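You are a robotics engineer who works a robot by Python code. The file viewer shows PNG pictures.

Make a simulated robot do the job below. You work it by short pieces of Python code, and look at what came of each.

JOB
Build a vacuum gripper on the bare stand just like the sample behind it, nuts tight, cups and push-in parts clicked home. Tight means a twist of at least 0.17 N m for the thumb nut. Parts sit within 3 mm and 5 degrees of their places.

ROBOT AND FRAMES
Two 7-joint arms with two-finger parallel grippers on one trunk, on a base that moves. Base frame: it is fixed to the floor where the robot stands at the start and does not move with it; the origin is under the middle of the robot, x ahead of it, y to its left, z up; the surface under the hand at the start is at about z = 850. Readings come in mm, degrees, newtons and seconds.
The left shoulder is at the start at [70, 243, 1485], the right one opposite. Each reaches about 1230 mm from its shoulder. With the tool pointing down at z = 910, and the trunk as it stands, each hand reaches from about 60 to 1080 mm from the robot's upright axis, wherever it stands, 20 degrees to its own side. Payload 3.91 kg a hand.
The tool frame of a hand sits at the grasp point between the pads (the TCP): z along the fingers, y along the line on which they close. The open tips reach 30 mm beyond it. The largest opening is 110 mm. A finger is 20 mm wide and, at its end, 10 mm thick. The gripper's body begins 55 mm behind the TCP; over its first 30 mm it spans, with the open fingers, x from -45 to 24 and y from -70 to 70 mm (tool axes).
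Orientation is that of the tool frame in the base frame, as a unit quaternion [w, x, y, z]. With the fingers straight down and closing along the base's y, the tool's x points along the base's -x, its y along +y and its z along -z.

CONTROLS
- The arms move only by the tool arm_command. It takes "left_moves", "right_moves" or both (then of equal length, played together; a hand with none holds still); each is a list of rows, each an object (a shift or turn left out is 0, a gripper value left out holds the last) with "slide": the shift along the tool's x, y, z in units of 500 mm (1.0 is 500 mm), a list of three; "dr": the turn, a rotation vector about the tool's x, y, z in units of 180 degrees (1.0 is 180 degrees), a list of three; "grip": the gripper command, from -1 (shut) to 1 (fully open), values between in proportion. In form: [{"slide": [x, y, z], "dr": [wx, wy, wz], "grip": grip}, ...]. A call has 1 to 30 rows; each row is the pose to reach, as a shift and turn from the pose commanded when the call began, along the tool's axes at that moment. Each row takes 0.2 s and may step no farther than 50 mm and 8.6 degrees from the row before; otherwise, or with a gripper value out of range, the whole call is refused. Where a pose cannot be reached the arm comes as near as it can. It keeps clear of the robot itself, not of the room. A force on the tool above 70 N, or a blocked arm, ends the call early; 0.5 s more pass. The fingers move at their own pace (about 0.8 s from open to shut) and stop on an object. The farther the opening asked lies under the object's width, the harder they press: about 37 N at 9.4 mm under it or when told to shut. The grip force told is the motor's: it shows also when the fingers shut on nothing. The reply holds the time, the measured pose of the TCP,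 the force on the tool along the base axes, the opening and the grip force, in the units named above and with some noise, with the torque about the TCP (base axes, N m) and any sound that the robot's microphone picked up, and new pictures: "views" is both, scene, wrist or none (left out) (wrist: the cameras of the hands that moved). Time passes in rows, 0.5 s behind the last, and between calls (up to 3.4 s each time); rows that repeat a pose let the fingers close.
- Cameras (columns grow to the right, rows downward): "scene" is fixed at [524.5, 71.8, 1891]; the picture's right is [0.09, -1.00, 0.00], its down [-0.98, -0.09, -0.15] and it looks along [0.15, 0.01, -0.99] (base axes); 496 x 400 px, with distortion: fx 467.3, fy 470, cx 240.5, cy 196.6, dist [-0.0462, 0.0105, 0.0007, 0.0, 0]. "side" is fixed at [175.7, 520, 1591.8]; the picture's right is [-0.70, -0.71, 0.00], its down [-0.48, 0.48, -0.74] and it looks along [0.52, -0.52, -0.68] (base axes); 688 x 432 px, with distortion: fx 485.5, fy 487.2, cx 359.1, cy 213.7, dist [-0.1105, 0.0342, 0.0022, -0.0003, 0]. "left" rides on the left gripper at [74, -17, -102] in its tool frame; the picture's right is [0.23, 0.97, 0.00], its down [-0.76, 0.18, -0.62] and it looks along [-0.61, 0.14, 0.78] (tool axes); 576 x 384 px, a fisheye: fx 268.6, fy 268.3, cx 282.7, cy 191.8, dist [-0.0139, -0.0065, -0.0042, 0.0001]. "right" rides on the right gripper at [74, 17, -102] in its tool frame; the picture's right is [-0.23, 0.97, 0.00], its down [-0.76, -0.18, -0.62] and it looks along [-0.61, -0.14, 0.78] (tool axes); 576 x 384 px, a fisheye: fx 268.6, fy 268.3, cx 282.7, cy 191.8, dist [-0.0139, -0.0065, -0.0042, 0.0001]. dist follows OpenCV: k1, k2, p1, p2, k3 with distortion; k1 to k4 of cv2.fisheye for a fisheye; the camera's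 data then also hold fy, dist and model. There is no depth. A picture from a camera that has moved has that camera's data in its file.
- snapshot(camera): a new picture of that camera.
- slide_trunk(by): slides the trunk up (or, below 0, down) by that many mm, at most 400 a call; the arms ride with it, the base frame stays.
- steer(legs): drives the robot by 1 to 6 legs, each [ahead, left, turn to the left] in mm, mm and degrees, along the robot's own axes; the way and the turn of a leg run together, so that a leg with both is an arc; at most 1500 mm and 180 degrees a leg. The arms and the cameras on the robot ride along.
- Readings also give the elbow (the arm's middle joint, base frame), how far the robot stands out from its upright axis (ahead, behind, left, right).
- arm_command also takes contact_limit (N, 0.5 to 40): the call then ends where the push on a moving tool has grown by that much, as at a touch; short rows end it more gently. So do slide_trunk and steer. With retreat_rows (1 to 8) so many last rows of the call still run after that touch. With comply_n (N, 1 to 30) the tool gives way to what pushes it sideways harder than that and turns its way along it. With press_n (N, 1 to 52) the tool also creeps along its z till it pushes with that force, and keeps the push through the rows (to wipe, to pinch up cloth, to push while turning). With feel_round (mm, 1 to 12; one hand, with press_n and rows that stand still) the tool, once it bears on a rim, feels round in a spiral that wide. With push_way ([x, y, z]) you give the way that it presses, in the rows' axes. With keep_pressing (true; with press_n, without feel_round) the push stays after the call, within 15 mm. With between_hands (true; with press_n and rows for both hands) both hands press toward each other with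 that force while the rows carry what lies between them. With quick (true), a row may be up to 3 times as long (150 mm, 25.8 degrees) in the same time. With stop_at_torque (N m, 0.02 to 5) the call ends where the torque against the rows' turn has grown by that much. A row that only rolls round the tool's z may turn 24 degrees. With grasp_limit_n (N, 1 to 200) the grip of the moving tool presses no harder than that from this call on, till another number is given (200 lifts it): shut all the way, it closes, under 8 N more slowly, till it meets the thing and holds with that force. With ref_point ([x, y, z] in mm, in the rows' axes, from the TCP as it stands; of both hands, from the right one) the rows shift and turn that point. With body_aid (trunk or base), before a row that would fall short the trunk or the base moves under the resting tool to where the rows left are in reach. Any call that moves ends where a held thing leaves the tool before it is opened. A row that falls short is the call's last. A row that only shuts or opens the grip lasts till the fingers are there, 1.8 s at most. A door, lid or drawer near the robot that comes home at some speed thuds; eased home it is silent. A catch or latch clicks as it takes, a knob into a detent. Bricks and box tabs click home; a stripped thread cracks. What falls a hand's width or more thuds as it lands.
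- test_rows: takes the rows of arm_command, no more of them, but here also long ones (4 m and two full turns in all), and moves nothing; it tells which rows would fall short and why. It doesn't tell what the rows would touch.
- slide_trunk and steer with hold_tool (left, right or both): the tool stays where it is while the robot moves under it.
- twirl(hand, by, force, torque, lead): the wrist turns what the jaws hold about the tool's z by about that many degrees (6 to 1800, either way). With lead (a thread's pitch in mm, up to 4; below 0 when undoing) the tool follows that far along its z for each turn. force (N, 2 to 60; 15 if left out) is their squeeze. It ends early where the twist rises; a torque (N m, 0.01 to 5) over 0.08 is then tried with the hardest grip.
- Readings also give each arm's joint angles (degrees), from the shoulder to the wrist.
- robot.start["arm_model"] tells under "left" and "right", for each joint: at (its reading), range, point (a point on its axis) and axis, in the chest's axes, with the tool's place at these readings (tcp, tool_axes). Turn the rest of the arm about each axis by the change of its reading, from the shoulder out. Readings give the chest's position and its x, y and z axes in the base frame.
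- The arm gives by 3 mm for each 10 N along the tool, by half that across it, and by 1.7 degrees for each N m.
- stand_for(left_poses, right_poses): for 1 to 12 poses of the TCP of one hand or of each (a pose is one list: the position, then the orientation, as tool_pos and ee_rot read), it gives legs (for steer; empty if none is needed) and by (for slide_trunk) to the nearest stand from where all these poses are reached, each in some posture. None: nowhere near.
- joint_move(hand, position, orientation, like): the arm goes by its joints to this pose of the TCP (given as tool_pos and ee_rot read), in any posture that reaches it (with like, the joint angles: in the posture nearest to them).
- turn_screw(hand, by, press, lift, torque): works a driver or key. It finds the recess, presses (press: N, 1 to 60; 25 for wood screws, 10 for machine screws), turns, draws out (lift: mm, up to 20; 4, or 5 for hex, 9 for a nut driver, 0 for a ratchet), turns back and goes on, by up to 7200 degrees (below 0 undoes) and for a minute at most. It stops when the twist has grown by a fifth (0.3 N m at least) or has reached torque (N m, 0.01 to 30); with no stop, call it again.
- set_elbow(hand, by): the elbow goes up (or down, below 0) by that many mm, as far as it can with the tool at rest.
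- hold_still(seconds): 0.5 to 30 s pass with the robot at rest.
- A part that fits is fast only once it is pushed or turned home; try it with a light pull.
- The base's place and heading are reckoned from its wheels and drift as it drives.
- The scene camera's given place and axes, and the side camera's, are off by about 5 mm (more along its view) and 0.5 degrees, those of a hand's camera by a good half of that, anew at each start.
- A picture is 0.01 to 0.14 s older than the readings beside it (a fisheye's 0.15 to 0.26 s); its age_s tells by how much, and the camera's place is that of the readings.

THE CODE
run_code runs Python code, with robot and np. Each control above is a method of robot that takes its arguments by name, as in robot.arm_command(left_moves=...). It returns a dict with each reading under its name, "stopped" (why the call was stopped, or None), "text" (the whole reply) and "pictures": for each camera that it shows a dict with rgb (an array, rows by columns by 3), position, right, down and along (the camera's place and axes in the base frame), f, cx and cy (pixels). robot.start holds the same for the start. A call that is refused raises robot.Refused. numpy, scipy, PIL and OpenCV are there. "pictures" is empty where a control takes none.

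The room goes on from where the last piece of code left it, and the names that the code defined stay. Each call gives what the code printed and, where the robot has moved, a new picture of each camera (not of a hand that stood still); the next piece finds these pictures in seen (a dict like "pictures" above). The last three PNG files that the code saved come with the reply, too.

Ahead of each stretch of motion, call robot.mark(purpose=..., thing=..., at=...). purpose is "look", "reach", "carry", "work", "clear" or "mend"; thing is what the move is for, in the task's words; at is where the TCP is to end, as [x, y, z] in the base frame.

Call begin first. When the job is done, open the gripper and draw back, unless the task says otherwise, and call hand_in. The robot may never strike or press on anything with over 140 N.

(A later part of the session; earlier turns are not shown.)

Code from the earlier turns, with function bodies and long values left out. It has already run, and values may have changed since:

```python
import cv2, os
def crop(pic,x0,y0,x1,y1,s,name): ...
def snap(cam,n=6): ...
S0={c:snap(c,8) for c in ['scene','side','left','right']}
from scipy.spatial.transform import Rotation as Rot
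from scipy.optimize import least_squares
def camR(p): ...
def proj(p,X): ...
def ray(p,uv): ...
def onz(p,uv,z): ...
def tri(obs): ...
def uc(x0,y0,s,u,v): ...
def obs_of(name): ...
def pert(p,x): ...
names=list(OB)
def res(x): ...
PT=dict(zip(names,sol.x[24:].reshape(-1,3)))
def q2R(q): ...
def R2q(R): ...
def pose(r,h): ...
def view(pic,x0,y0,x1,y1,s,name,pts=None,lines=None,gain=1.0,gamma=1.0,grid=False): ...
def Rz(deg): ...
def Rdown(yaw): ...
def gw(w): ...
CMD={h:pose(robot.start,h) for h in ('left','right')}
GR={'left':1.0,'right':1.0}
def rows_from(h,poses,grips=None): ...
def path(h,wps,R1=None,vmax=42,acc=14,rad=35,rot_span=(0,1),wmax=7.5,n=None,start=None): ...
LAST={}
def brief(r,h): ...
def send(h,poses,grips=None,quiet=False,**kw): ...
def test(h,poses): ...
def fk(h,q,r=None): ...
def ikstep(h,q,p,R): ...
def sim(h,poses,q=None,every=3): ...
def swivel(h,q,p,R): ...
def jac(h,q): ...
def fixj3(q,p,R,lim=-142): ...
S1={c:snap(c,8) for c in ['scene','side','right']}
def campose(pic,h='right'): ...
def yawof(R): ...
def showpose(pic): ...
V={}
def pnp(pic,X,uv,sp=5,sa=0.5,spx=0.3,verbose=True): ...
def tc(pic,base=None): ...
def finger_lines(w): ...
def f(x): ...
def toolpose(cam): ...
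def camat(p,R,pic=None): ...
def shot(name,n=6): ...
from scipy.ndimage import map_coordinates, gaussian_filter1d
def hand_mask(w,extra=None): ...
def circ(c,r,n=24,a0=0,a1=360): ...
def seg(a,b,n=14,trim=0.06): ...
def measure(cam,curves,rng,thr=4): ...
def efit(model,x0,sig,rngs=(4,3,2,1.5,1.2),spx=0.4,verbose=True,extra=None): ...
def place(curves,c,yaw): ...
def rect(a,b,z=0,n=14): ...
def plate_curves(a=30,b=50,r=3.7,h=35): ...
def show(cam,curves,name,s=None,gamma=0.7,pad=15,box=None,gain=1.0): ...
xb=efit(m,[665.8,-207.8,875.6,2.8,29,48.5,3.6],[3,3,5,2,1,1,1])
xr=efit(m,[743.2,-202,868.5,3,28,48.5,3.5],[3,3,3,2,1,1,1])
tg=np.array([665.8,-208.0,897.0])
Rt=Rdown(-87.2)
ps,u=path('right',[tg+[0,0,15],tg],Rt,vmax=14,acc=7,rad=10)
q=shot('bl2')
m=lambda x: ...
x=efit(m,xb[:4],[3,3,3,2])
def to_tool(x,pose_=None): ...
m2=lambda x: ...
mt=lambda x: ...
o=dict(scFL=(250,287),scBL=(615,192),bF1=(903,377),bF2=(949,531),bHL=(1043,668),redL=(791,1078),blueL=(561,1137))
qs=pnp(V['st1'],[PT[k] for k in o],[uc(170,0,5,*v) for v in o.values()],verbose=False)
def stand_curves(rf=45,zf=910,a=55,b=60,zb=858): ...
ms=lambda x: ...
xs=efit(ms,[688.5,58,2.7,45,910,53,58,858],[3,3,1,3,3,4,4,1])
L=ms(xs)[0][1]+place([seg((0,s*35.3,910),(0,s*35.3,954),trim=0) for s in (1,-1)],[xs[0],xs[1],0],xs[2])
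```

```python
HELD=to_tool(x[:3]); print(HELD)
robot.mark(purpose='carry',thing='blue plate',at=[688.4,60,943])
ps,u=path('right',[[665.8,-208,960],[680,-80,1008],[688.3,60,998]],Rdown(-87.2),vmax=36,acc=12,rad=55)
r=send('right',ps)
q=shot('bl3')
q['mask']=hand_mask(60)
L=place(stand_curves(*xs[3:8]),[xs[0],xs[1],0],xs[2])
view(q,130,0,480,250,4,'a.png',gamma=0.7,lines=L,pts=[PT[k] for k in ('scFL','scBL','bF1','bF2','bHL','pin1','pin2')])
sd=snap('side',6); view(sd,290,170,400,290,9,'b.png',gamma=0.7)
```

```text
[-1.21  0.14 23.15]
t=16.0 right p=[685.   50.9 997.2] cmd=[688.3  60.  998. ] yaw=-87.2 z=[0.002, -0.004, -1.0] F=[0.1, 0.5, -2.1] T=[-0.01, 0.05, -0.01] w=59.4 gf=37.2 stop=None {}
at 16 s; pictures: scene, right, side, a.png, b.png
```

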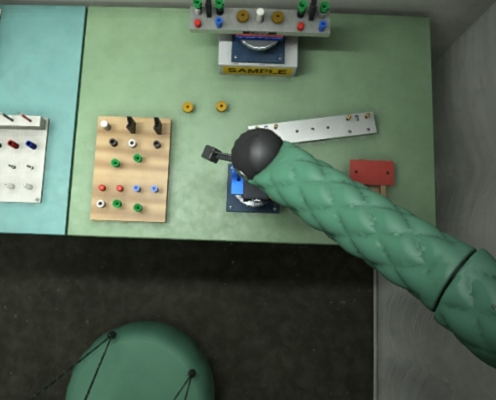

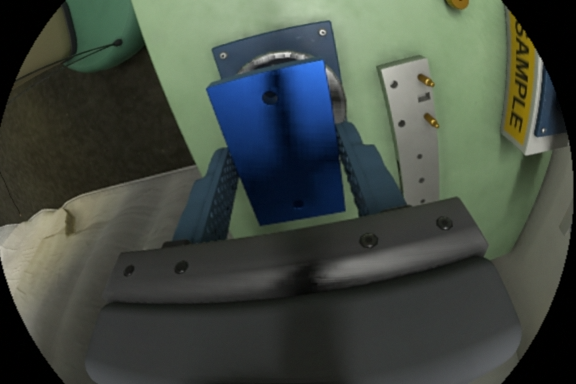

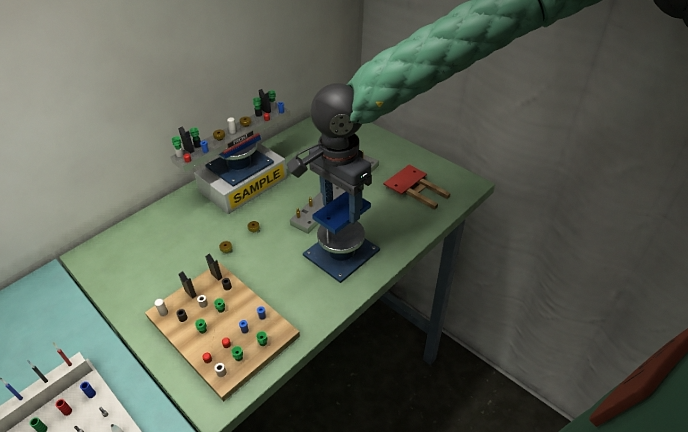

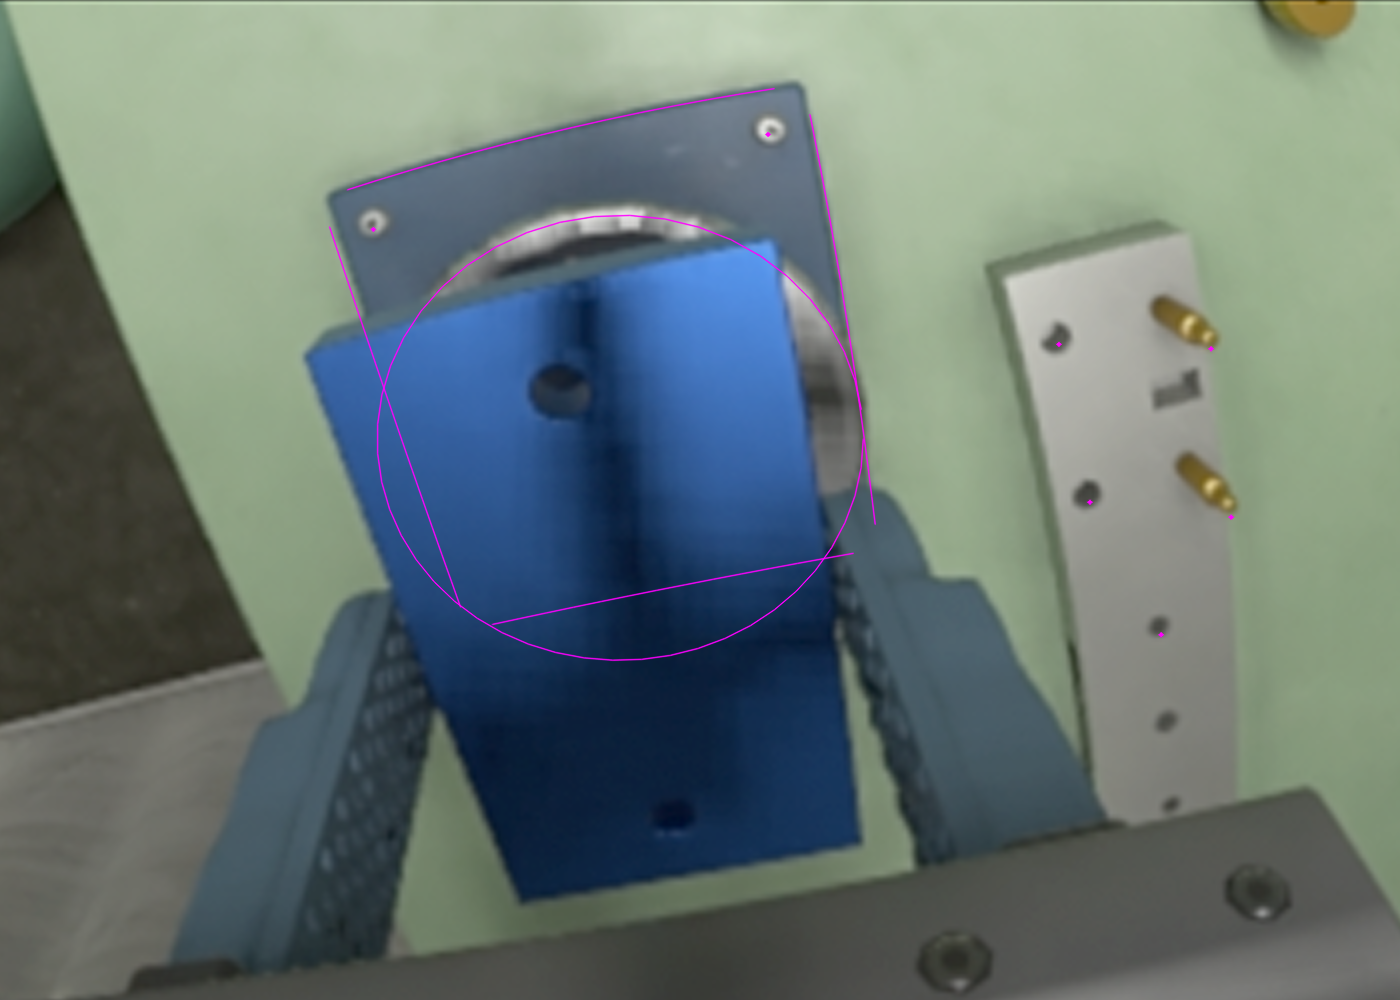

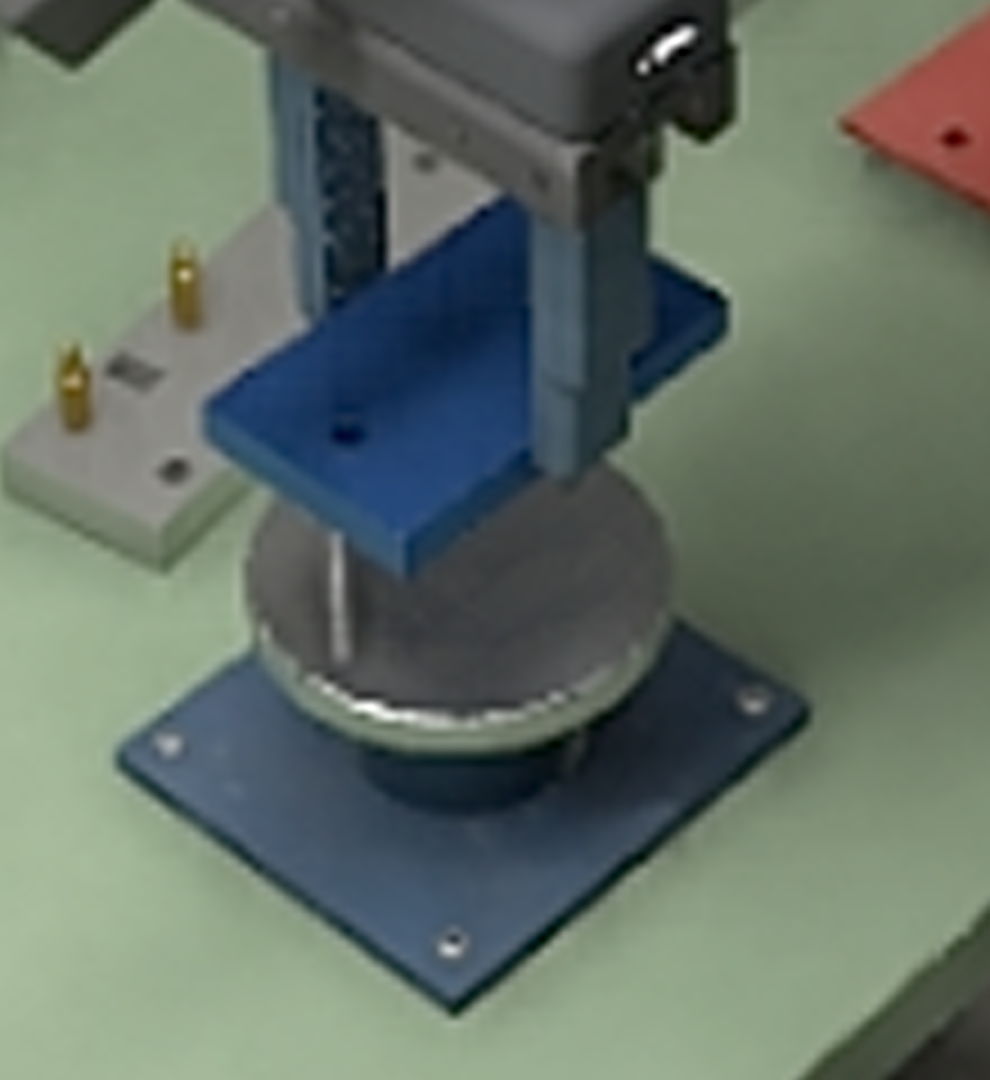

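```python
V['sd_bl3']=sd
def gridview(pic,x0,y0,x1,y1,s,name=None,gamma=0.7,**kw):
    return view(pic,x0,y0,x1,y1,s,name,gamma=gamma,**kw)
a=view(S1['side'],300,200,384,284,12,'a.png',gamma=0.7)
b=view(S1['right'],76,32,160,116,12,'b.png',gamma=0.7)
c=view(V['st1'],208,24,324,152,9,'c.png',gamma=0.8)
```

```text
at 16 s; pictures: a.png, b.png, c.png
```

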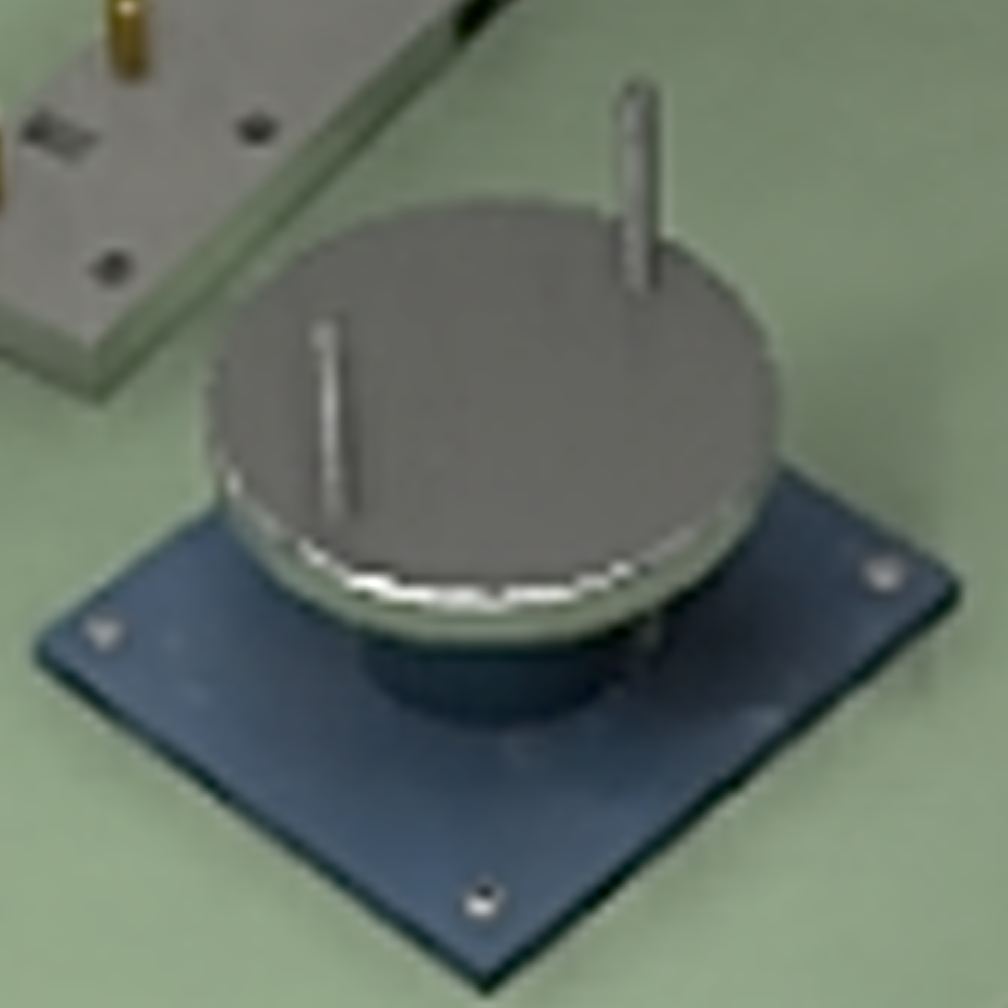

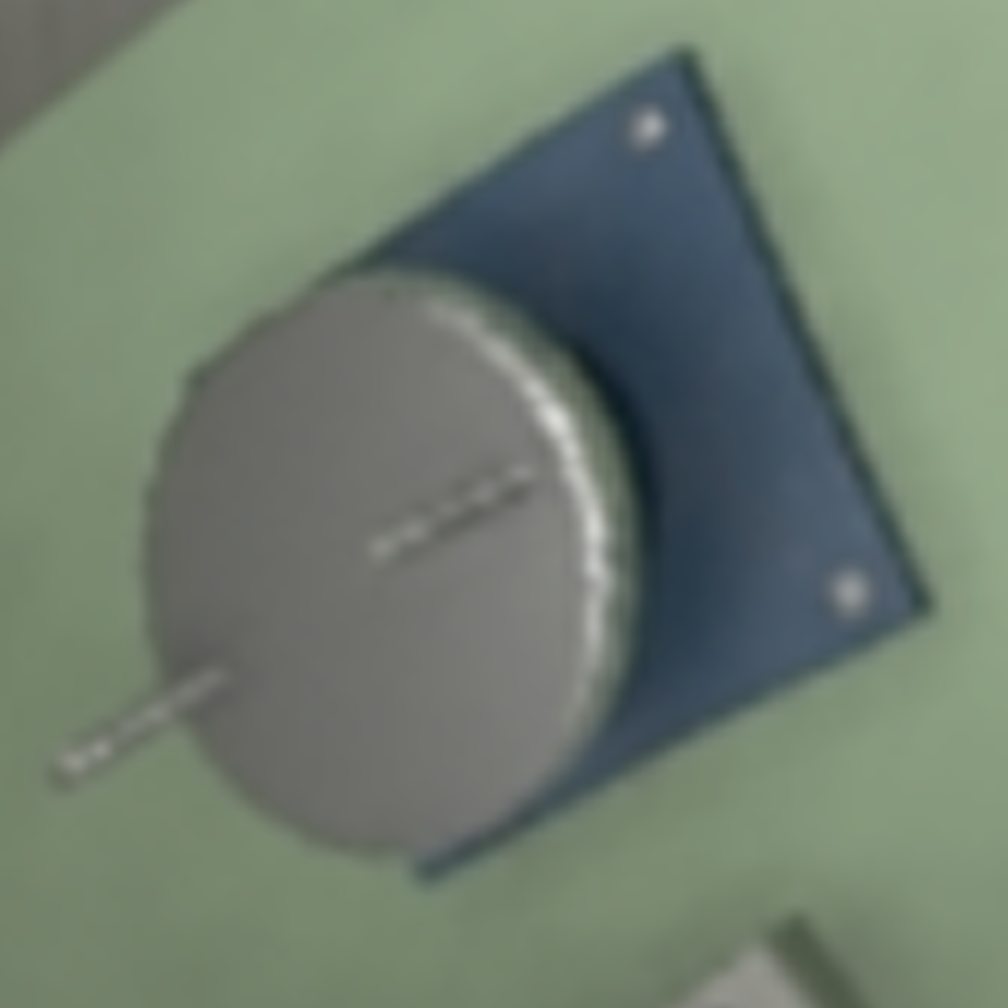

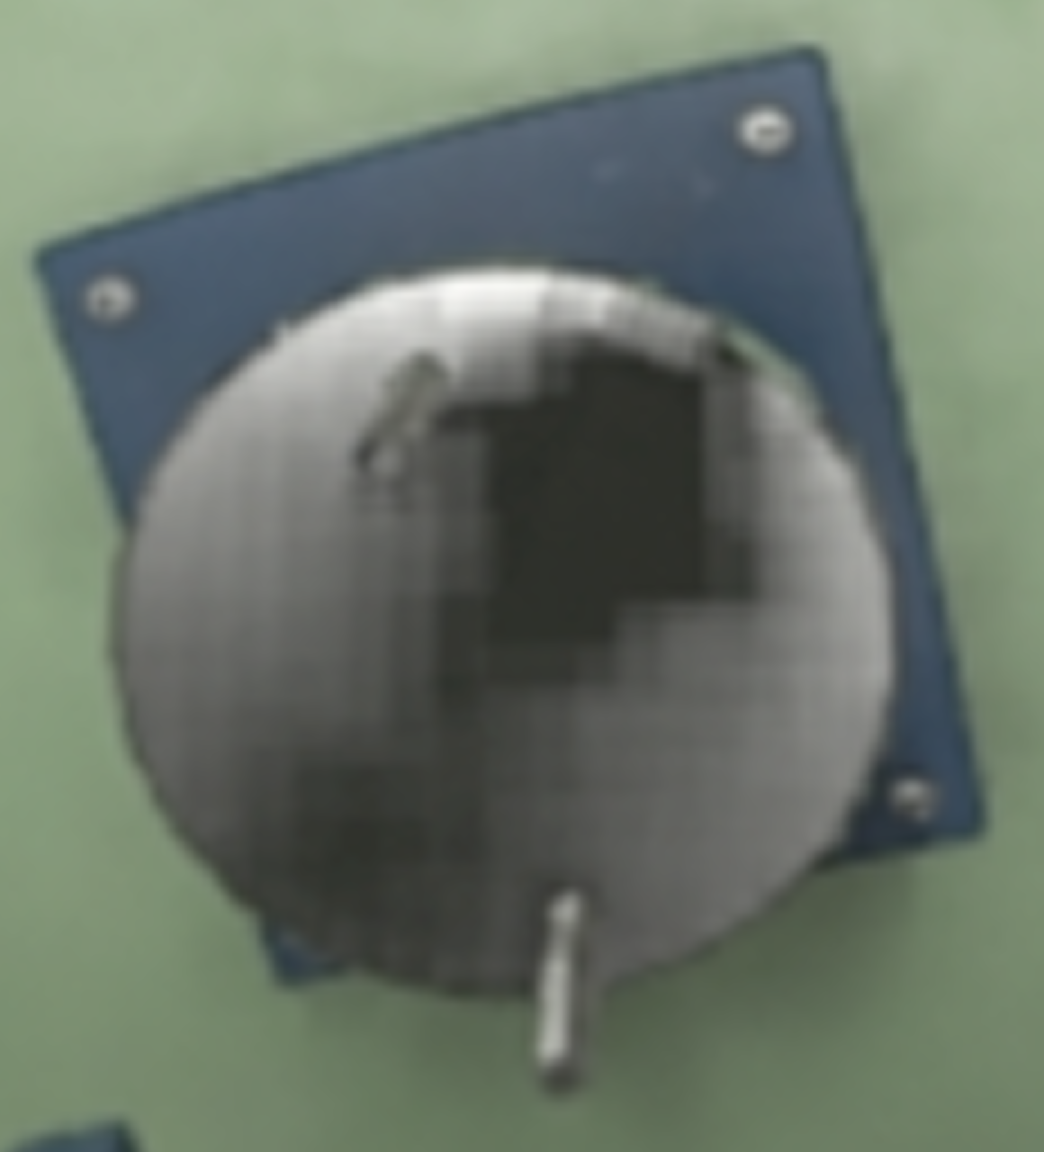

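```python
CAMS={c:dict(S0[c]) for c in ['scene','side','left','right']}
CAMS['r1']=dict(S1['right']); CAMS['r1']['position']=CAMS['r1']['position']+[1,8,0]
CAMS['st1']=dict(qs); CAMS['bl3']=dict(V['bl3'])
PRI={'scene':(5,.5),'side':(5,.5),'left':(2.5,.35),'right':(2,.3),'r1':(4,.35),'st1':(3,.4),'bl3':(2,.3)}
OBS=[]
for n in names:
    if n in('studL','studR'): continue
    for c,uv in obs_of(n): OBS.append((c,n,uv,0.3))
def add(c,crop_,s=0.3,**kw):
    for n,uv in kw.items(): OBS.append((c,n,uc(*crop_,*uv),s))
add('side',(300,200,12),sLb=(338,512),sLt=(330,330),sRb=(641,285),sRt=(636,92),scBL=(103,631),scFL=(483,898),scFR=(884,572),bF1=(113,267),bF2=(257,128))
add('r1',(76,32,12),sLb=(522,482),sLt=(378,553),sRb=(218,678),sRt=(62,776),scFL=(648,127),scBL=(849,592))
add('r1',(170,0,7),blu2=(284,133),blu1=(448,72),red2=(621,17),cup1=(739,215),cup2=(548,326),blkA=(838,392),whtA=(657,438),blkB=(437,507),peg=(958,525),brdBL=(1069,573))
add('st1',(208,24,9),sLb=(424,378),sLt=(383,478),sRb=(567,903),sRt=(559,1075),scFL=(111,299),scBL=(766,130),scBR=(912,798))
add('st1',(170,0,5),bF1=(903,377),bF2=(949,531),bHL=(1043,668),redL=(791,1078),blueL=(561,1137),pin1=(1045,368),pin2=(1087,532))
add('bl3',(130,0,4),scFL=(373,222),scBL=(769,129),bF1=(1056,337),bF2=(1087,494),bHL=(1158,626),bHC=(1166,721),bHR=(1171,804),pin1=(1211,340),pin2=(1230,506),bslotL=(1177,389))
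PT.update(sLb=np.array([687,93.5,910]),sLt=np.array([687,93.5,954]),sRb=np.array([690,23.5,910]),sRt=np.array([690,23.5,954]))
def BA(cons):
    cn=list(CAMS); pn=sorted({o[1] for o in OBS}); ix={n:i for i,n in enumerate(pn)}; k=6*len(cn)
    by={c:[o for o in OBS if o[0]==c] for c in cn}
    def f(x):
        X=x[k:].reshape(-1,3); r=[]
        for i,c in enumerate(cn):
            o=by[c]; r.append(((proj(pert(CAMS[c],x[6*i:6*i+6]),X[[ix[a[1]] for a in o]])-np.array([a[2] for a in o]))/np.array([a[3] for a in o])[:,None]).ravel())
            r.append(x[6*i:6*i+3]/PRI[c][0]); r.append(x[6*i+3:6*i+6]/PRI[c][1])
        r.append(cons(lambda n:X[ix[n]]))
        return np.concatenate(r)
    s=least_squares(f,np.r_[np.zeros(k),np.array([PT[n] for n in pn]).ravel()],loss='soft_l1',f_scale=1.5)
    C={c:pert(CAMS[c],s.x[6*i:6*i+6]) for i,c in enumerate(cn)}; X=dict(zip(pn,s.x[k:].reshape(-1,3)))
    for i,c in enumerate(cn): print(c,s.x[6*i:6*i+6],'rms %.2f'%np.sqrt(np.mean([(proj(C[c],X[o[1]])[0]-o[2])**2 for o in by[c]])))
    return C,X
def cons(g):
    r=[]
    for grp in (['bF1','bF2','bF3','bF4','bHL','bHC','bHR'],['scFL','scFR','scBL','scBR'],['sLb','sRb'],['sLt','sRt'],['red1','red2'],['blu1','blu2'],['blkA','blkB'],['whtA','whtB'],['cup1','cup2','cup3','cup4'],['pin1','pin2','pin3','pin4'],['redL','redR'],['blueL','blueR']):
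        z=np.array([g(n)[2] for n in grp]); r+=list((z-z.mean())/0.1)
    r+=list((g('sLb')-g('sLt'))[:2]/0.05)+list((g('sRb')-g('sRt'))[:2]/0.05)
    return np.array(r)
C1,X1=BA(cons)
for n in ['sLb','sLt','sRb','sRt','scFL','scFR','scBL','scBR','bF1','bF2','bF3','bF4','bHL','bHC','bHR','pin1','pin2','pin3','pin4','bslotL','bslotR','blueL','blueR','redL','redR']: print(n,X1[n])
print('studs',(X1['sLb']+X1['sRb'])/2,np.linalg.norm(X1['sLb']-X1['sRb']),'screws',sum(X1[k] for k in ('scFL','scFR','scBL','scBR'))/4)
p,R=toolpose(C1['bl3']); print('tool',p,yawof(R),R[:,2]*57.3,'plate',p+R@HELD)
```

```text
scene [-5.02 -1.36  6.93  0.09  0.34 -0.53] rms 0.14
side [ 4.64 -8.45 -1.32  0.17  0.17 -0.23] rms 0.16
left [-0.    1.97 -0.57  0.04  0.03  0.44] rms 0.12
right [ 0.81  0.12 -0.16  0.2  -0.02 -0.22] rms 0.15
r1 [-1.75 -3.7   0.38  0.25  0.03  0.04] rms 0.28
st1 [ 0.87  0.32 -0.61  0.08  0.11 -0.01] rms 0.35
bl3 [-0.72  0.53  0.09 -0.24 -0.15  0.08] rms 0.10
sLb [687.23  93.7  907.48]
sLt [687.22  93.69 950.61]
sRb [690.25  23.17 907.49]
sRt [690.25  23.17 950.67]
scFL [642.03 106.22 858.46]
scFR [646.39   7.38 858.46]
scBL [731.21 110.62 858.44]
scBR [735.97  11.17 858.46]
bF1 [792.61  56.27 865.19]
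bF2 [801.35  13.56 865.19]
bF3 [ 835.74 -150.18  865.19]
bF4 [ 844.67 -192.75  865.19]
bHL [826.25 -29.92 865.19]
bHC [833.74 -64.98 865.18]
bHR [840.87 -99.76 865.19]
pin1 [820.92  62.27 890.7 ]
pin2 [829.82  19.76 890.69]
pin3 [ 863.08 -142.27  890.71]
pin4 [ 872.04 -185.31  890.71]
bslotL [825.81  40.94 865.62]
bslotR [ 869.73 -165.53  864.49]
blueL [ 665.3  -175.02  872.89]
blueR [ 668.98 -246.4   872.89]
redL [ 743.85 -169.28  865.6 ]
redR [ 747.86 -240.35  865.59]
studs [688.74  58.44 907.48] 70.59057395752114 screws [688.9   58.85 858.46]
tool [687.96  60.08 998.37] -87.11805555279935 [  0.15  -0.24 -57.3 ] plate [688.22  58.79 975.23]
at 16 s; pictures: none, as the robot has not moved
```

```python
PT.update(X1); SIDE=C1['side']; SCENE=C1['scene']
STAND=np.array([688.8,58.55,0]); SYAW=2.55
def wp(cam,pic): q=dict(cam); q['rgb']=pic['rgb']; q['mask']=None; return q
sq=wp(SIDE,V['sd_bl3'])
pc=p+R@HELD
L=place(plate_curves(*xb[4:7])+[seg((-30,49,-10),(30,49,-10)),seg((-30,49,-10),(-30,-49,-10))],pc,2.68)+place([seg((0,s*35.3,907.5),(0,s*35.3,951),trim=0) for s in (1,-1)],STAND,SYAW)
show(sq,L,'a.png')
```

```text
a.png box (296, 174, 381, 257) s 10
at 16 s; pictures: a.png
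```

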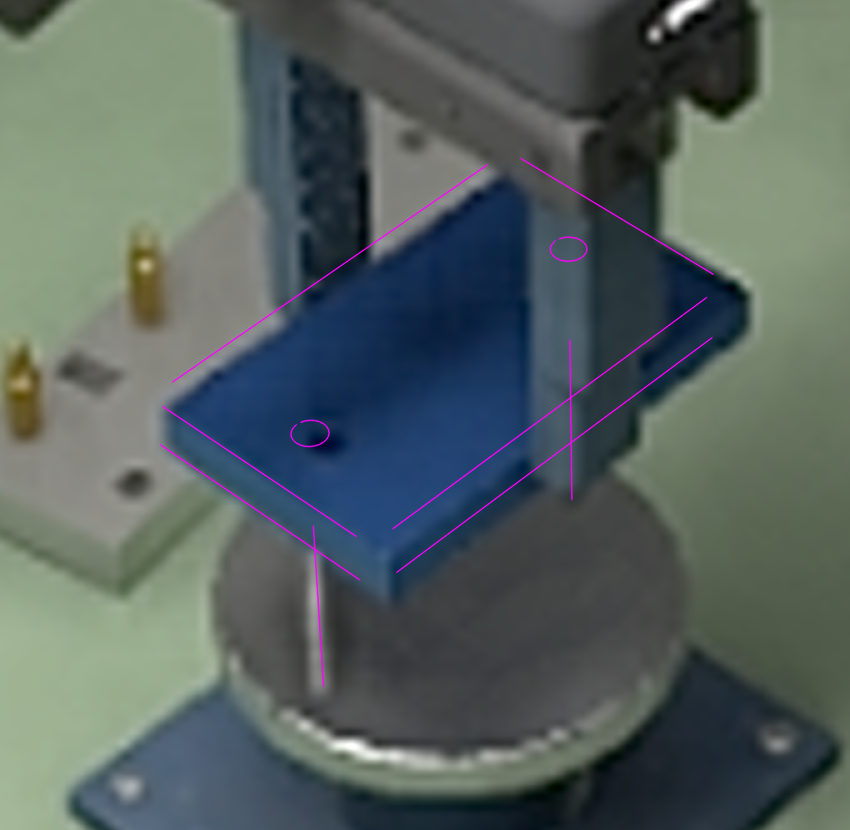

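```python
r1=robot.snapshot(camera='right'); print(r1['taken'],r1['pictures']['right']['age_s'],r1['pictures']['right']['position'],V['bl3']['rep'])
q2=shot('bl3b'); sd2=snap('side',6); sc2=snap('scene',6)
print(np.abs(q2['rgb'].astype(float)-V['bl3']['rgb']).mean(),np.abs(sd2['rgb'].astype(float)-V['sd_bl3']['rgb'])[180:260,300:380].mean())
q2=wp(C1['bl3'],q2); q2['mask']=hand_mask(59)
m=lambda x:[(q2,place(plate_curves(*xb[4:7]),x[:3],x[3]))]
x=efit(m,np.r_[pc,2.68],[3,3,3,2])
show(q2,m(x)[0][1],'a.png',pad=40)
show(wp(SCENE,sc2),place(plate_curves(*xb[4:7]),x[:3],x[3]),'b.png')
```

```text
0.182 [ 697.1  125.7 1100.2] (array([683.52,  50.55, 998.53]), array([[-0.05,  1.  ,  0.  ],
       [ 1.  ,  0.05, -0.  ],
       [-0.  ,  0.  , -1.  ]]))
2.3440574363425926 0.3486458333333333
fit [688.18  58.65 974.86   2.79] sd [0.05 0.07 0.15 0.08] n 82 / 104 rms 0.25
a.png box (169, 20, 384, 264) s 3
b.png box (214, 148, 293, 208) s 12
at 16 s; pictures: a.png, b.png
```

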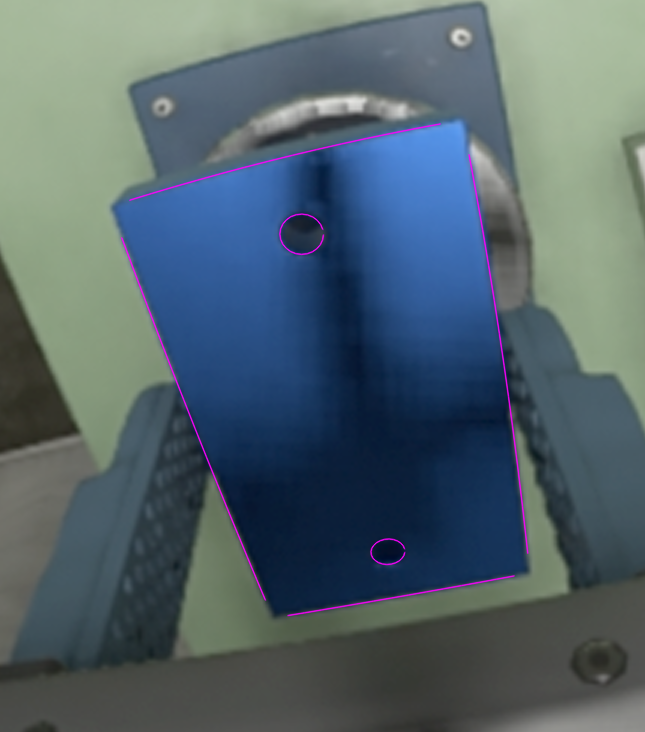

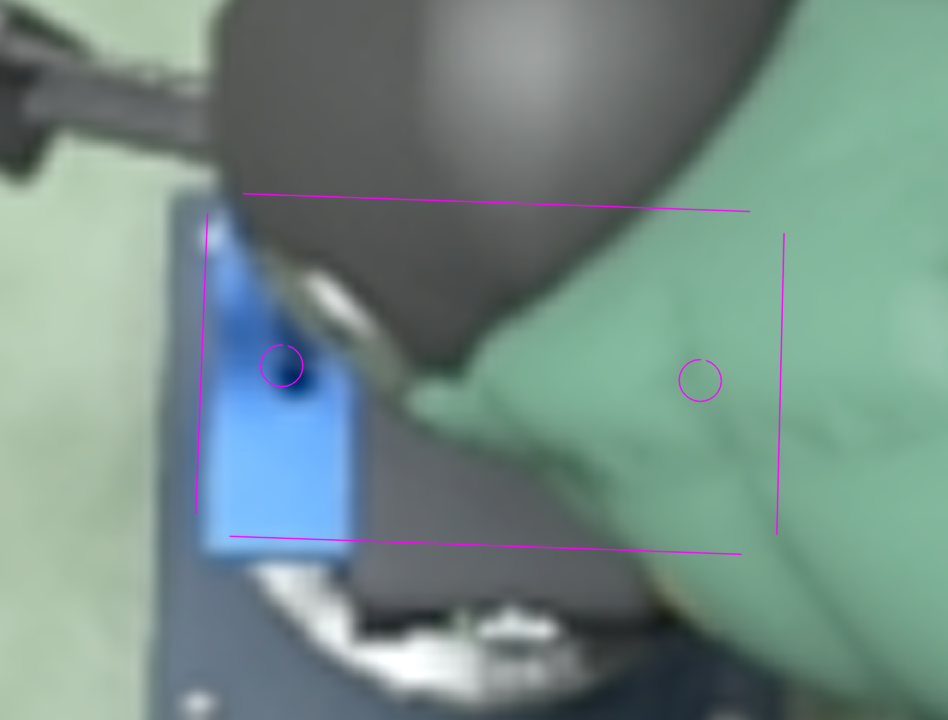

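```python
def track(camA,picB,X,win=7):
    """find in picB the patches that surround the points X in camA's picture"""
    a=cv2.cvtColor(camA['rgb'],cv2.COLOR_RGB2GRAY); b=cv2.cvtColor(picB['rgb'],cv2.COLOR_RGB2GRAY)
    p0=np.float32(X).reshape(-1,1,2)
    p1,st,e=cv2.calcOpticalFlowPyrLK(a,b,p0,None,winSize=(2*win+1,2*win+1),maxLevel=1,criteria=(3,50,0.001))
    return p1.reshape(-1,2)
ob=[o for o in OBS if o[0]=='bl3']
uv=track(V['bl3'],V['bl3b'],[o[2] for o in ob]); print((uv-np.array([o[2] for o in ob])).round(1).tolist())
q3=pnp(wp(C1['bl3'],V['bl3b']),[PT[o[1]] for o in ob],uv,sp=3,sa=0.25)
p,R=toolpose(q3); print('tool',p,yawof(R),R[:,2]*57.3)
HELD=to_tool(x[:3],toolpose(C1['bl3'])); print(HELD,'plate',p+R@HELD)
print(np.abs(seen['right']['rgb'].astype(float)-V['bl3b']['rgb']).mean(),np.abs(seen['right']['rgb'].astype(float)-V['bl3']['rgb']).mean())
```

```text
[[-0.0, -0.0], [-0.0, -0.0], [-0.0, -0.0], [-0.0, -0.0], [-0.0, -0.0], [-0.0, -0.0], [-0.0, -0.1], [0.1, -0.0], [0.1, 0.0], [-0.0, 0.0]]
pose change [-0.39  0.26 -0.26 -0.07 -0.09  0.01] res [[0.0, -0.0], [-0.1, -0.1], [0.1, 0.1], [0.1, -0.0], [0.1, -0.1], [0.2, 0.0], [-0.0, 0.0], [-0.2, 0.1], [-0.0, 0.1], [-0.1, -0.0]]
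tool [687.74  60.22 998.18] -87.10763148429933 [  0.24  -0.31 -57.3 ]
[-1.35  0.09 23.52] plate [687.99  58.75 974.67]
4.569497190875771 2.2511559003665123
at 16 s; pictures: none, as the robot has not moved
```

```python
q3['mask']=hand_mask(59); sq=wp(SIDE,sd2); cq=wp(SCENE,sc2)
def mm(x):
    k=x[4]; a,b=28.95*k,48.42*k
    top=plate_curves(a,b,3.53*k,35*k)
    sdc=[circ((0,35*k,0),3.53*k),seg((a,b,0),(a,10,0)),seg((-a,b,0),(-a,15,0)),seg((a,b,0),(-a,b,0))]
    scc=[circ((0,35*k,0),3.53*k,a0=60,a1=250),seg((15,b+.4,0),(-a,b+.4,0))]
    return [(q3,place(top,x[:3],x[3])),(sq,place(sdc,x[:3],x[3])),(cq,place(scc,x[:3],x[3]))]
x=efit(mm,[687.6,57.3,972.4,2.7,1.018],[3,3,3,2,0.03],rngs=(2,1.5,1.2))
print('spacing',70*x[4])
show(sq,mm(x)[1][1],'a.png')
```

```text
fit [687.63  56.22 970.62   2.8    1.03] sd [0.05 0.12 0.18 0.08 0.  ] n 186 / 208 rms 0.35
spacing 72.2508098407453
a.png box (296, 189, 361, 244) s 12
at 16 s; pictures: a.png
```

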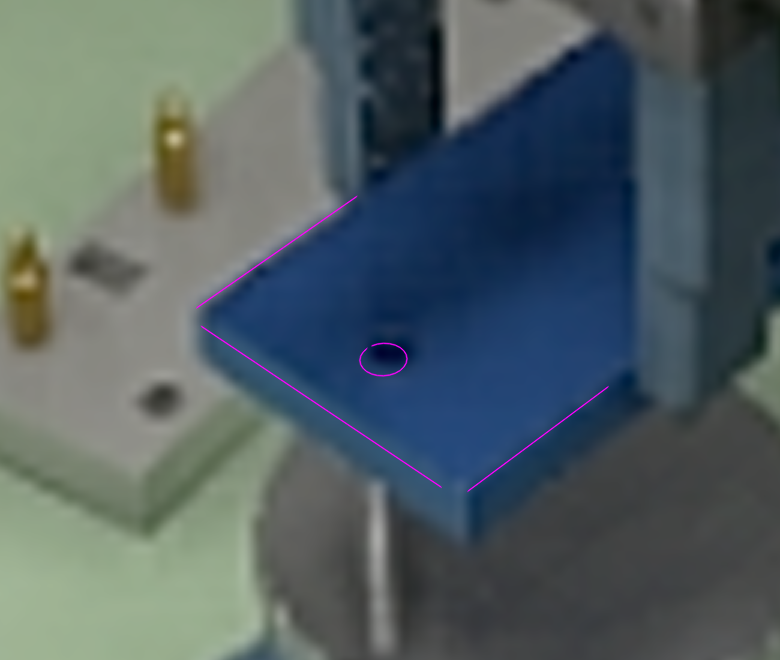

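```python
p,R=toolpose(q3); CMD['right']=(p,Rdown(-87.15))
robot.mark(purpose='carry',thing='blue plate',at=[688.9,61.7,943])
tg=p+[1.1,1.55,0]; Rt=Rdown(-87.35)
ps=[(np.r_[tg[:2],z],Rt) for z in (994,989,984,979,974,969,964,959,954,949,945,942,940)]
r=send('right',ps,contact_limit=10)
print(r['text'])
```

```text
t=17.3 right p=[687.3  53.3 989. ] cmd=[687.3  53.3 989. ] yaw=-87.2 z=[-0.001, -0.004, -1.0] F=[0.4, 0.1, -2.1] T=[-0.01, 0.01, 0.01] w=59.4 gf=37.2 stop=stopped in row 4 (right hand): the force on the tool changed by as much as was asked; the commanded pose now lies on the row's line, as far along as the tool got {}
time: 17.3
left_tool_pos: [564.4, 822.4, 1218.1]
left_ee_rot: [-0.002, 0.003, 1.0, -0.001]
left_force: [-0.3, 0.0, 0.2]
left_torque: [0.03, -0.01, -0.02]
left_grip_width: 110.1
left_finger_force: 0.0
left_joint angles: [31.9, 74.8, -34.8, 128.6, 78.6, -96.2, 46.3]
left_elbow: [186.7, 1160.5, 1360.9]
right_tool_pos: [687.3, 53.3, 989.0]
right_ee_rot: [0.001, 0.69, 0.724, -0.002]
right_force: [0.4, 0.1, -2.1]
right_torque: [-0.01, 0.01, 0.01]
right_grip_width: 59.4
right_finger_force: 37.2
right_joint angles: [86.1, 55.4, -119.2, 105.9, -102.8, 59.7, -38.2]
right_elbow: [398.3, -270.9, 1443.9]
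right joints allow a turn about the tool's z of: [210.0, -130.0]
trunk travel left (down, up): [-930.0, 10.0]
robot x, y, heading: [-1.1, 402.8, -0.3]
stands out: [756.0, 270.0, 854.0, 764.0]
chest position: [12.9, 400.2, 1484.4]
chest axes: [[1.0, -0.0046, -0.0084], [0.0046, 1.0, -0.0006], [0.0084, 0.0006, 1.0]]
stopped in row 4 (right hand): the force on the tool changed by as much as was asked; the commanded pose now lies on the row's line, as far along as the tool got
at 17 s; pictures: scene, right, side
```

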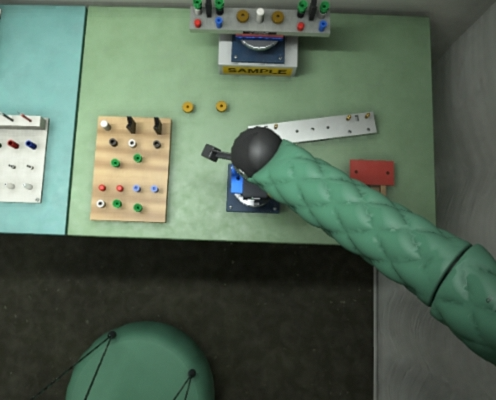

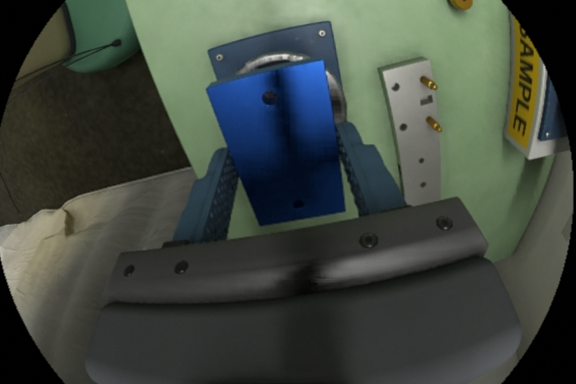

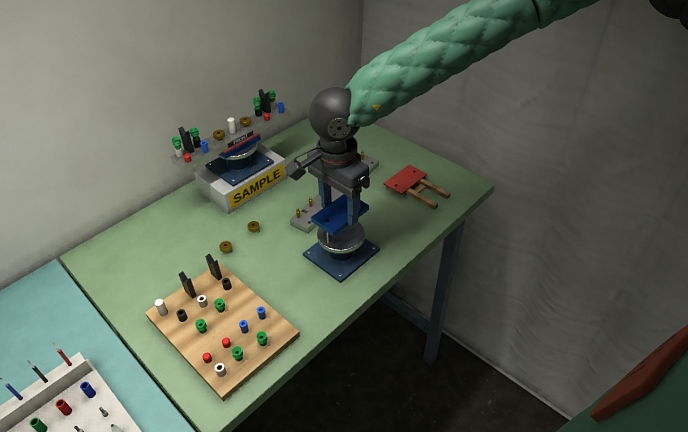

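```python
LM=['scFL','scBL','bF1','bF2','bHL','bHC','pin1','pin2','bslotL']
def retrack(ref,q,lm,sp=3,sa=0.25,win=6):
    """ref: registered view, q: new view with a guessed pose"""
    a=cv2.cvtColor(ref['rgb'],cv2.COLOR_RGB2GRAY).astype(np.float32); b=cv2.cvtColor(q['rgb'],cv2.COLOR_RGB2GRAY).astype(np.float32)
    X=np.array([PT[n] for n in lm])
    for it in range(2):
        uv=[]
        for Xi in X:
            u0=proj(q,Xi)[0]; S=4; k=4
            g=np.arange(-(win+S)*k,(win+S)*k+1)/k; gx,gy=np.meshgrid(g,g); grid=np.c_[gx.ravel(),gy.ravel()]+u0
            B=map_coordinates(b,[grid[:,1],grid[:,0]],order=3).reshape(gx.shape).astype(np.float32)
            ua=proj(ref,onz(q,grid,Xi[2])); A=map_coordinates(a,[ua[:,1],ua[:,0]],order=3).reshape(gx.shape).astype(np.float32)[S*k:-S*k,S*k:-S*k]
            c=cv2.matchTemplate(B,A,cv2.TM_CCOEFF_NORMED); j,i=np.unravel_index(c.argmax(),c.shape); j=np.clip(j,1,len(c)-2); i=np.clip(i,1,len(c)-2)
            di=0.5*(c[j,i-1]-c[j,i+1])/(c[j,i-1]-2*c[j,i]+c[j,i+1]); dj=0.5*(c[j-1,i]-c[j+1,i])/(c[j-1,i]-2*c[j,i]+c[j+1,i])
            uv.append(u0+np.array([i+di,j+dj])/k-S)
        if it==0: q0=q
        q=pnp(q0,X,uv,sp=sp,sa=sa,verbose=it==1)
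    return q
CMD['right']=(np.r_[tg[:2],989.3],Rt)
q=shot('bl4'); q4=retrack(q3,q,['scFL','scBL','bF1','bF2','bHL','bHC','bslotL'])
p,R=toolpose(q4); print('tool',p,yawof(R),R[:,2]*57.3)
sd3=snap('side',6); sc3=snap('scene',6)
q3_=q3; q4['mask']=hand_mask(59)
k=1.024
m=lambda x:[(q4,place(plate_curves(28.95*k,48.42*k,3.53*k,35*k),x[:3],x[3]))]
x=efit(m,[688.7,58.3,963,2.6],[3,3,3,2])
L=place([circ((0,s*35.8,z),3) for s in (1,-1) for z in (951,)],STAND,SYAW)
view(q4,240,70,310,130,12,'a.png',gamma=0.4,lines=L)
L=place(plate_curves(28.95*k,48.42*k,3.53*k,35*k),x[:3],x[3])+place([seg((0,s*35.8,907.5),(0,s*35.8,951),trim=0) for s in (1,-1)],STAND,SYAW)
show(wp(SIDE,sd3),L,'b.png')
```

```text
pose change [ 0.51 -1.54  0.54 -0.21 -0.08  0.22] res [[0.1, 0.1], [-0.1, -0.1], [-0.0, -0.1], [0.1, 0.0], [-0.0, 0.0], [0.0, 0.1], [0.0, -0.1]]
tool [689.78  59.81 990.08] -87.1304617869481 [  0.08  -0.21 -57.3 ]
fit [689.69  56.56 963.79   2.79] sd [0.05 0.07 0.15 0.08] n 82 / 104 rms 0.23
b.png box (296, 177, 382, 257) s 11
at 17 s; pictures: a.png, b.png
```

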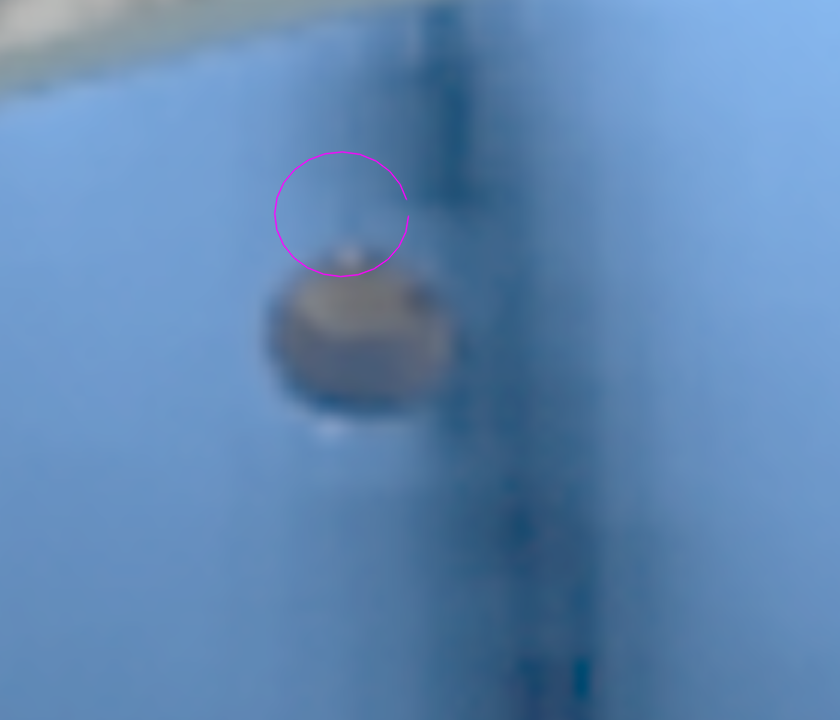

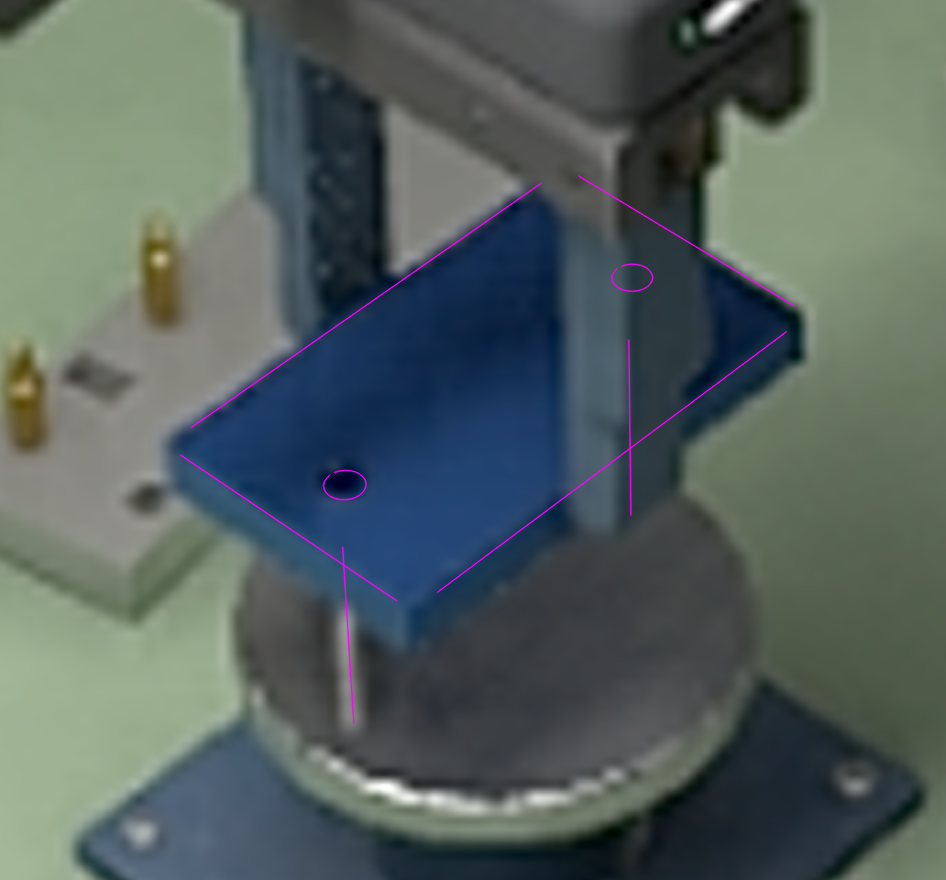

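```python
OFF=np.array([2.7,8.5,0.5])
def send(h,poses,grips=None,quiet=False,**kw):
    rows=rows_from(h,poses,grips); p0=CMD[h][0]
    r=robot.arm_command(**{h+'_moves':rows},**kw)
    LAST['r']=r
    if r['stopped'] or kw.get('press_n') or kw.get('comply_n'):
        pm=pose(r,h)[0]+OFF
        P_=np.array([p0]+[p for p,R in poses]); dense=np.vstack([np.linspace(a,b,20) for a,b in zip(P_[:-1],P_[1:])])
        i=np.argmin(np.linalg.norm(dense-pm,axis=1))
        CMD[h]=(np.r_[poses[-1][0][:2],pm[2]] if kw.get('press_n') else dense[i],poses[min(i//20,len(poses)-1)][1])
    else: CMD[h]=(np.array(poses[-1][0],float),poses[-1][1])
    if grips is not None and grips[-1] is not None: GR[h]=grips[-1]
    if not quiet:
        brief(r,h); 
        for l in r['text'].split('\n'):
            if not l.startswith(('time','left_','right_','trunk','robot x','stands','chest','right joints','stopped in')): print('   |',l)
    return r
CMD['right']=(p,Rdown(-87.15))
robot.mark(purpose='carry',thing='blue plate',at=[688.9,61.8,944])
tg=p+[-0.9,2.0,0]; Rt=Rdown(-87.35)
r=send('right',[(tg,Rt)])
r=send('right',[(tg,Rt)]*3,press_n=8,feel_round=3)
```

```text
t=18.1 right p=[687.   55.3 990.1] cmd=[688.88  61.81 990.08] yaw=-87.9 z=[-0.001, -0.004, -1.0] F=[0.3, -0.5, -2.3] T=[-0.04, -0.01, 0.06] w=59.4 gf=37.0 stop=None {}
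t=26.2 right p=[687.3  55.9 945.9] cmd=[688.88  61.81 946.4 ] yaw=-87.1 z=[-0.003, -0.003, -1.0] F=[-4.6, -3.8, 3.7] T=[-0.03, -0.02, -0.13] w=59.4 gf=37.1 stop=stopped in row 3 (right hand): it sank and bears again, or is held from two sides; the commanded pose is now the measured one {}
   | the right tool went since the first touch: [0.6, 1.0, -0.1]
at 26 s; pictures: scene, right, side
```

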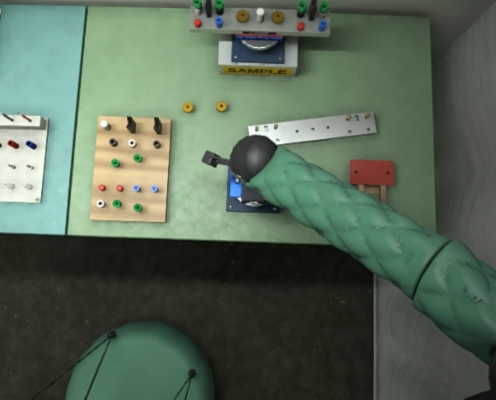

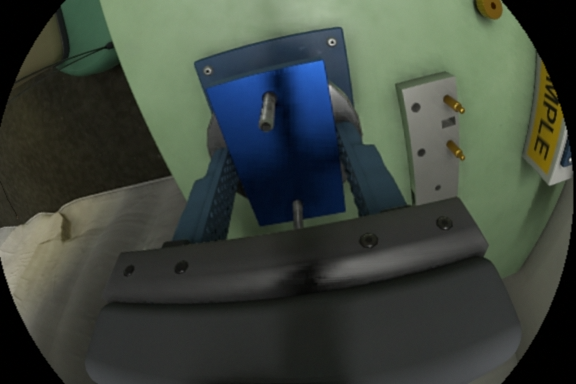

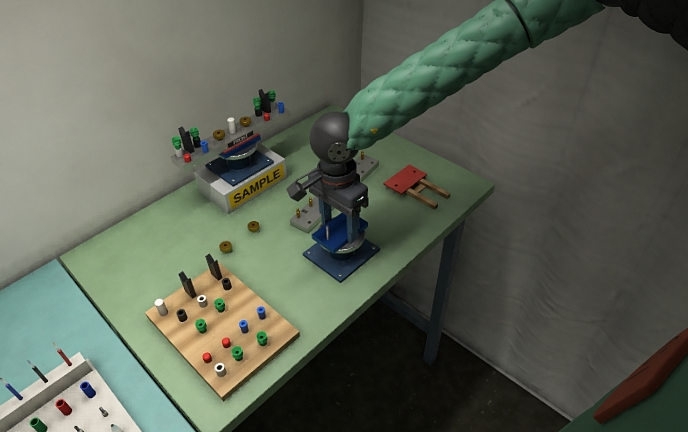

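```python
q=shot('bl5'); q5=retrack(q4,q,['scFL','scBL','bF1','bF2','bHL','bslotL'])
p,R=toolpose(q5); print('tool',p,yawof(R),R[:,2]*57.3)
q5['mask']=hand_mask(59)
m=lambda x:[(q5,place(rect(28.95*k,48.42*k),x[:3],x[3]))]
x=efit(m,[688.7,58.5,919,2.6],[3,3,3,2])
L=m(x)[0][1]+place([circ((0,s*35.8,z),3) for s in (1,-1) for z in (x[2],952,)],STAND,SYAW)
show(q5,L,'a.png',gamma=0.55)
```

```text
pose change [ 0.18  0.29  0.13  0.08 -0.08  0.4 ] res [[0.1, 0.0], [-0.3, -0.0], [0.2, 0.2], [-0.1, -0.1], [0.0, -0.1], [0.2, 0.0]]
tool [689.72  62.15 946.41] -86.95049461506098 [  0.08   0.08 -57.3 ]
fit [689.67  58.98 920.41   2.97] sd [0.08 0.09 0.31 0.1 ] n 31 / 56 rms 0.24
a.png box (194, 46, 359, 261) s 4
at 26 s; pictures: a.png
```

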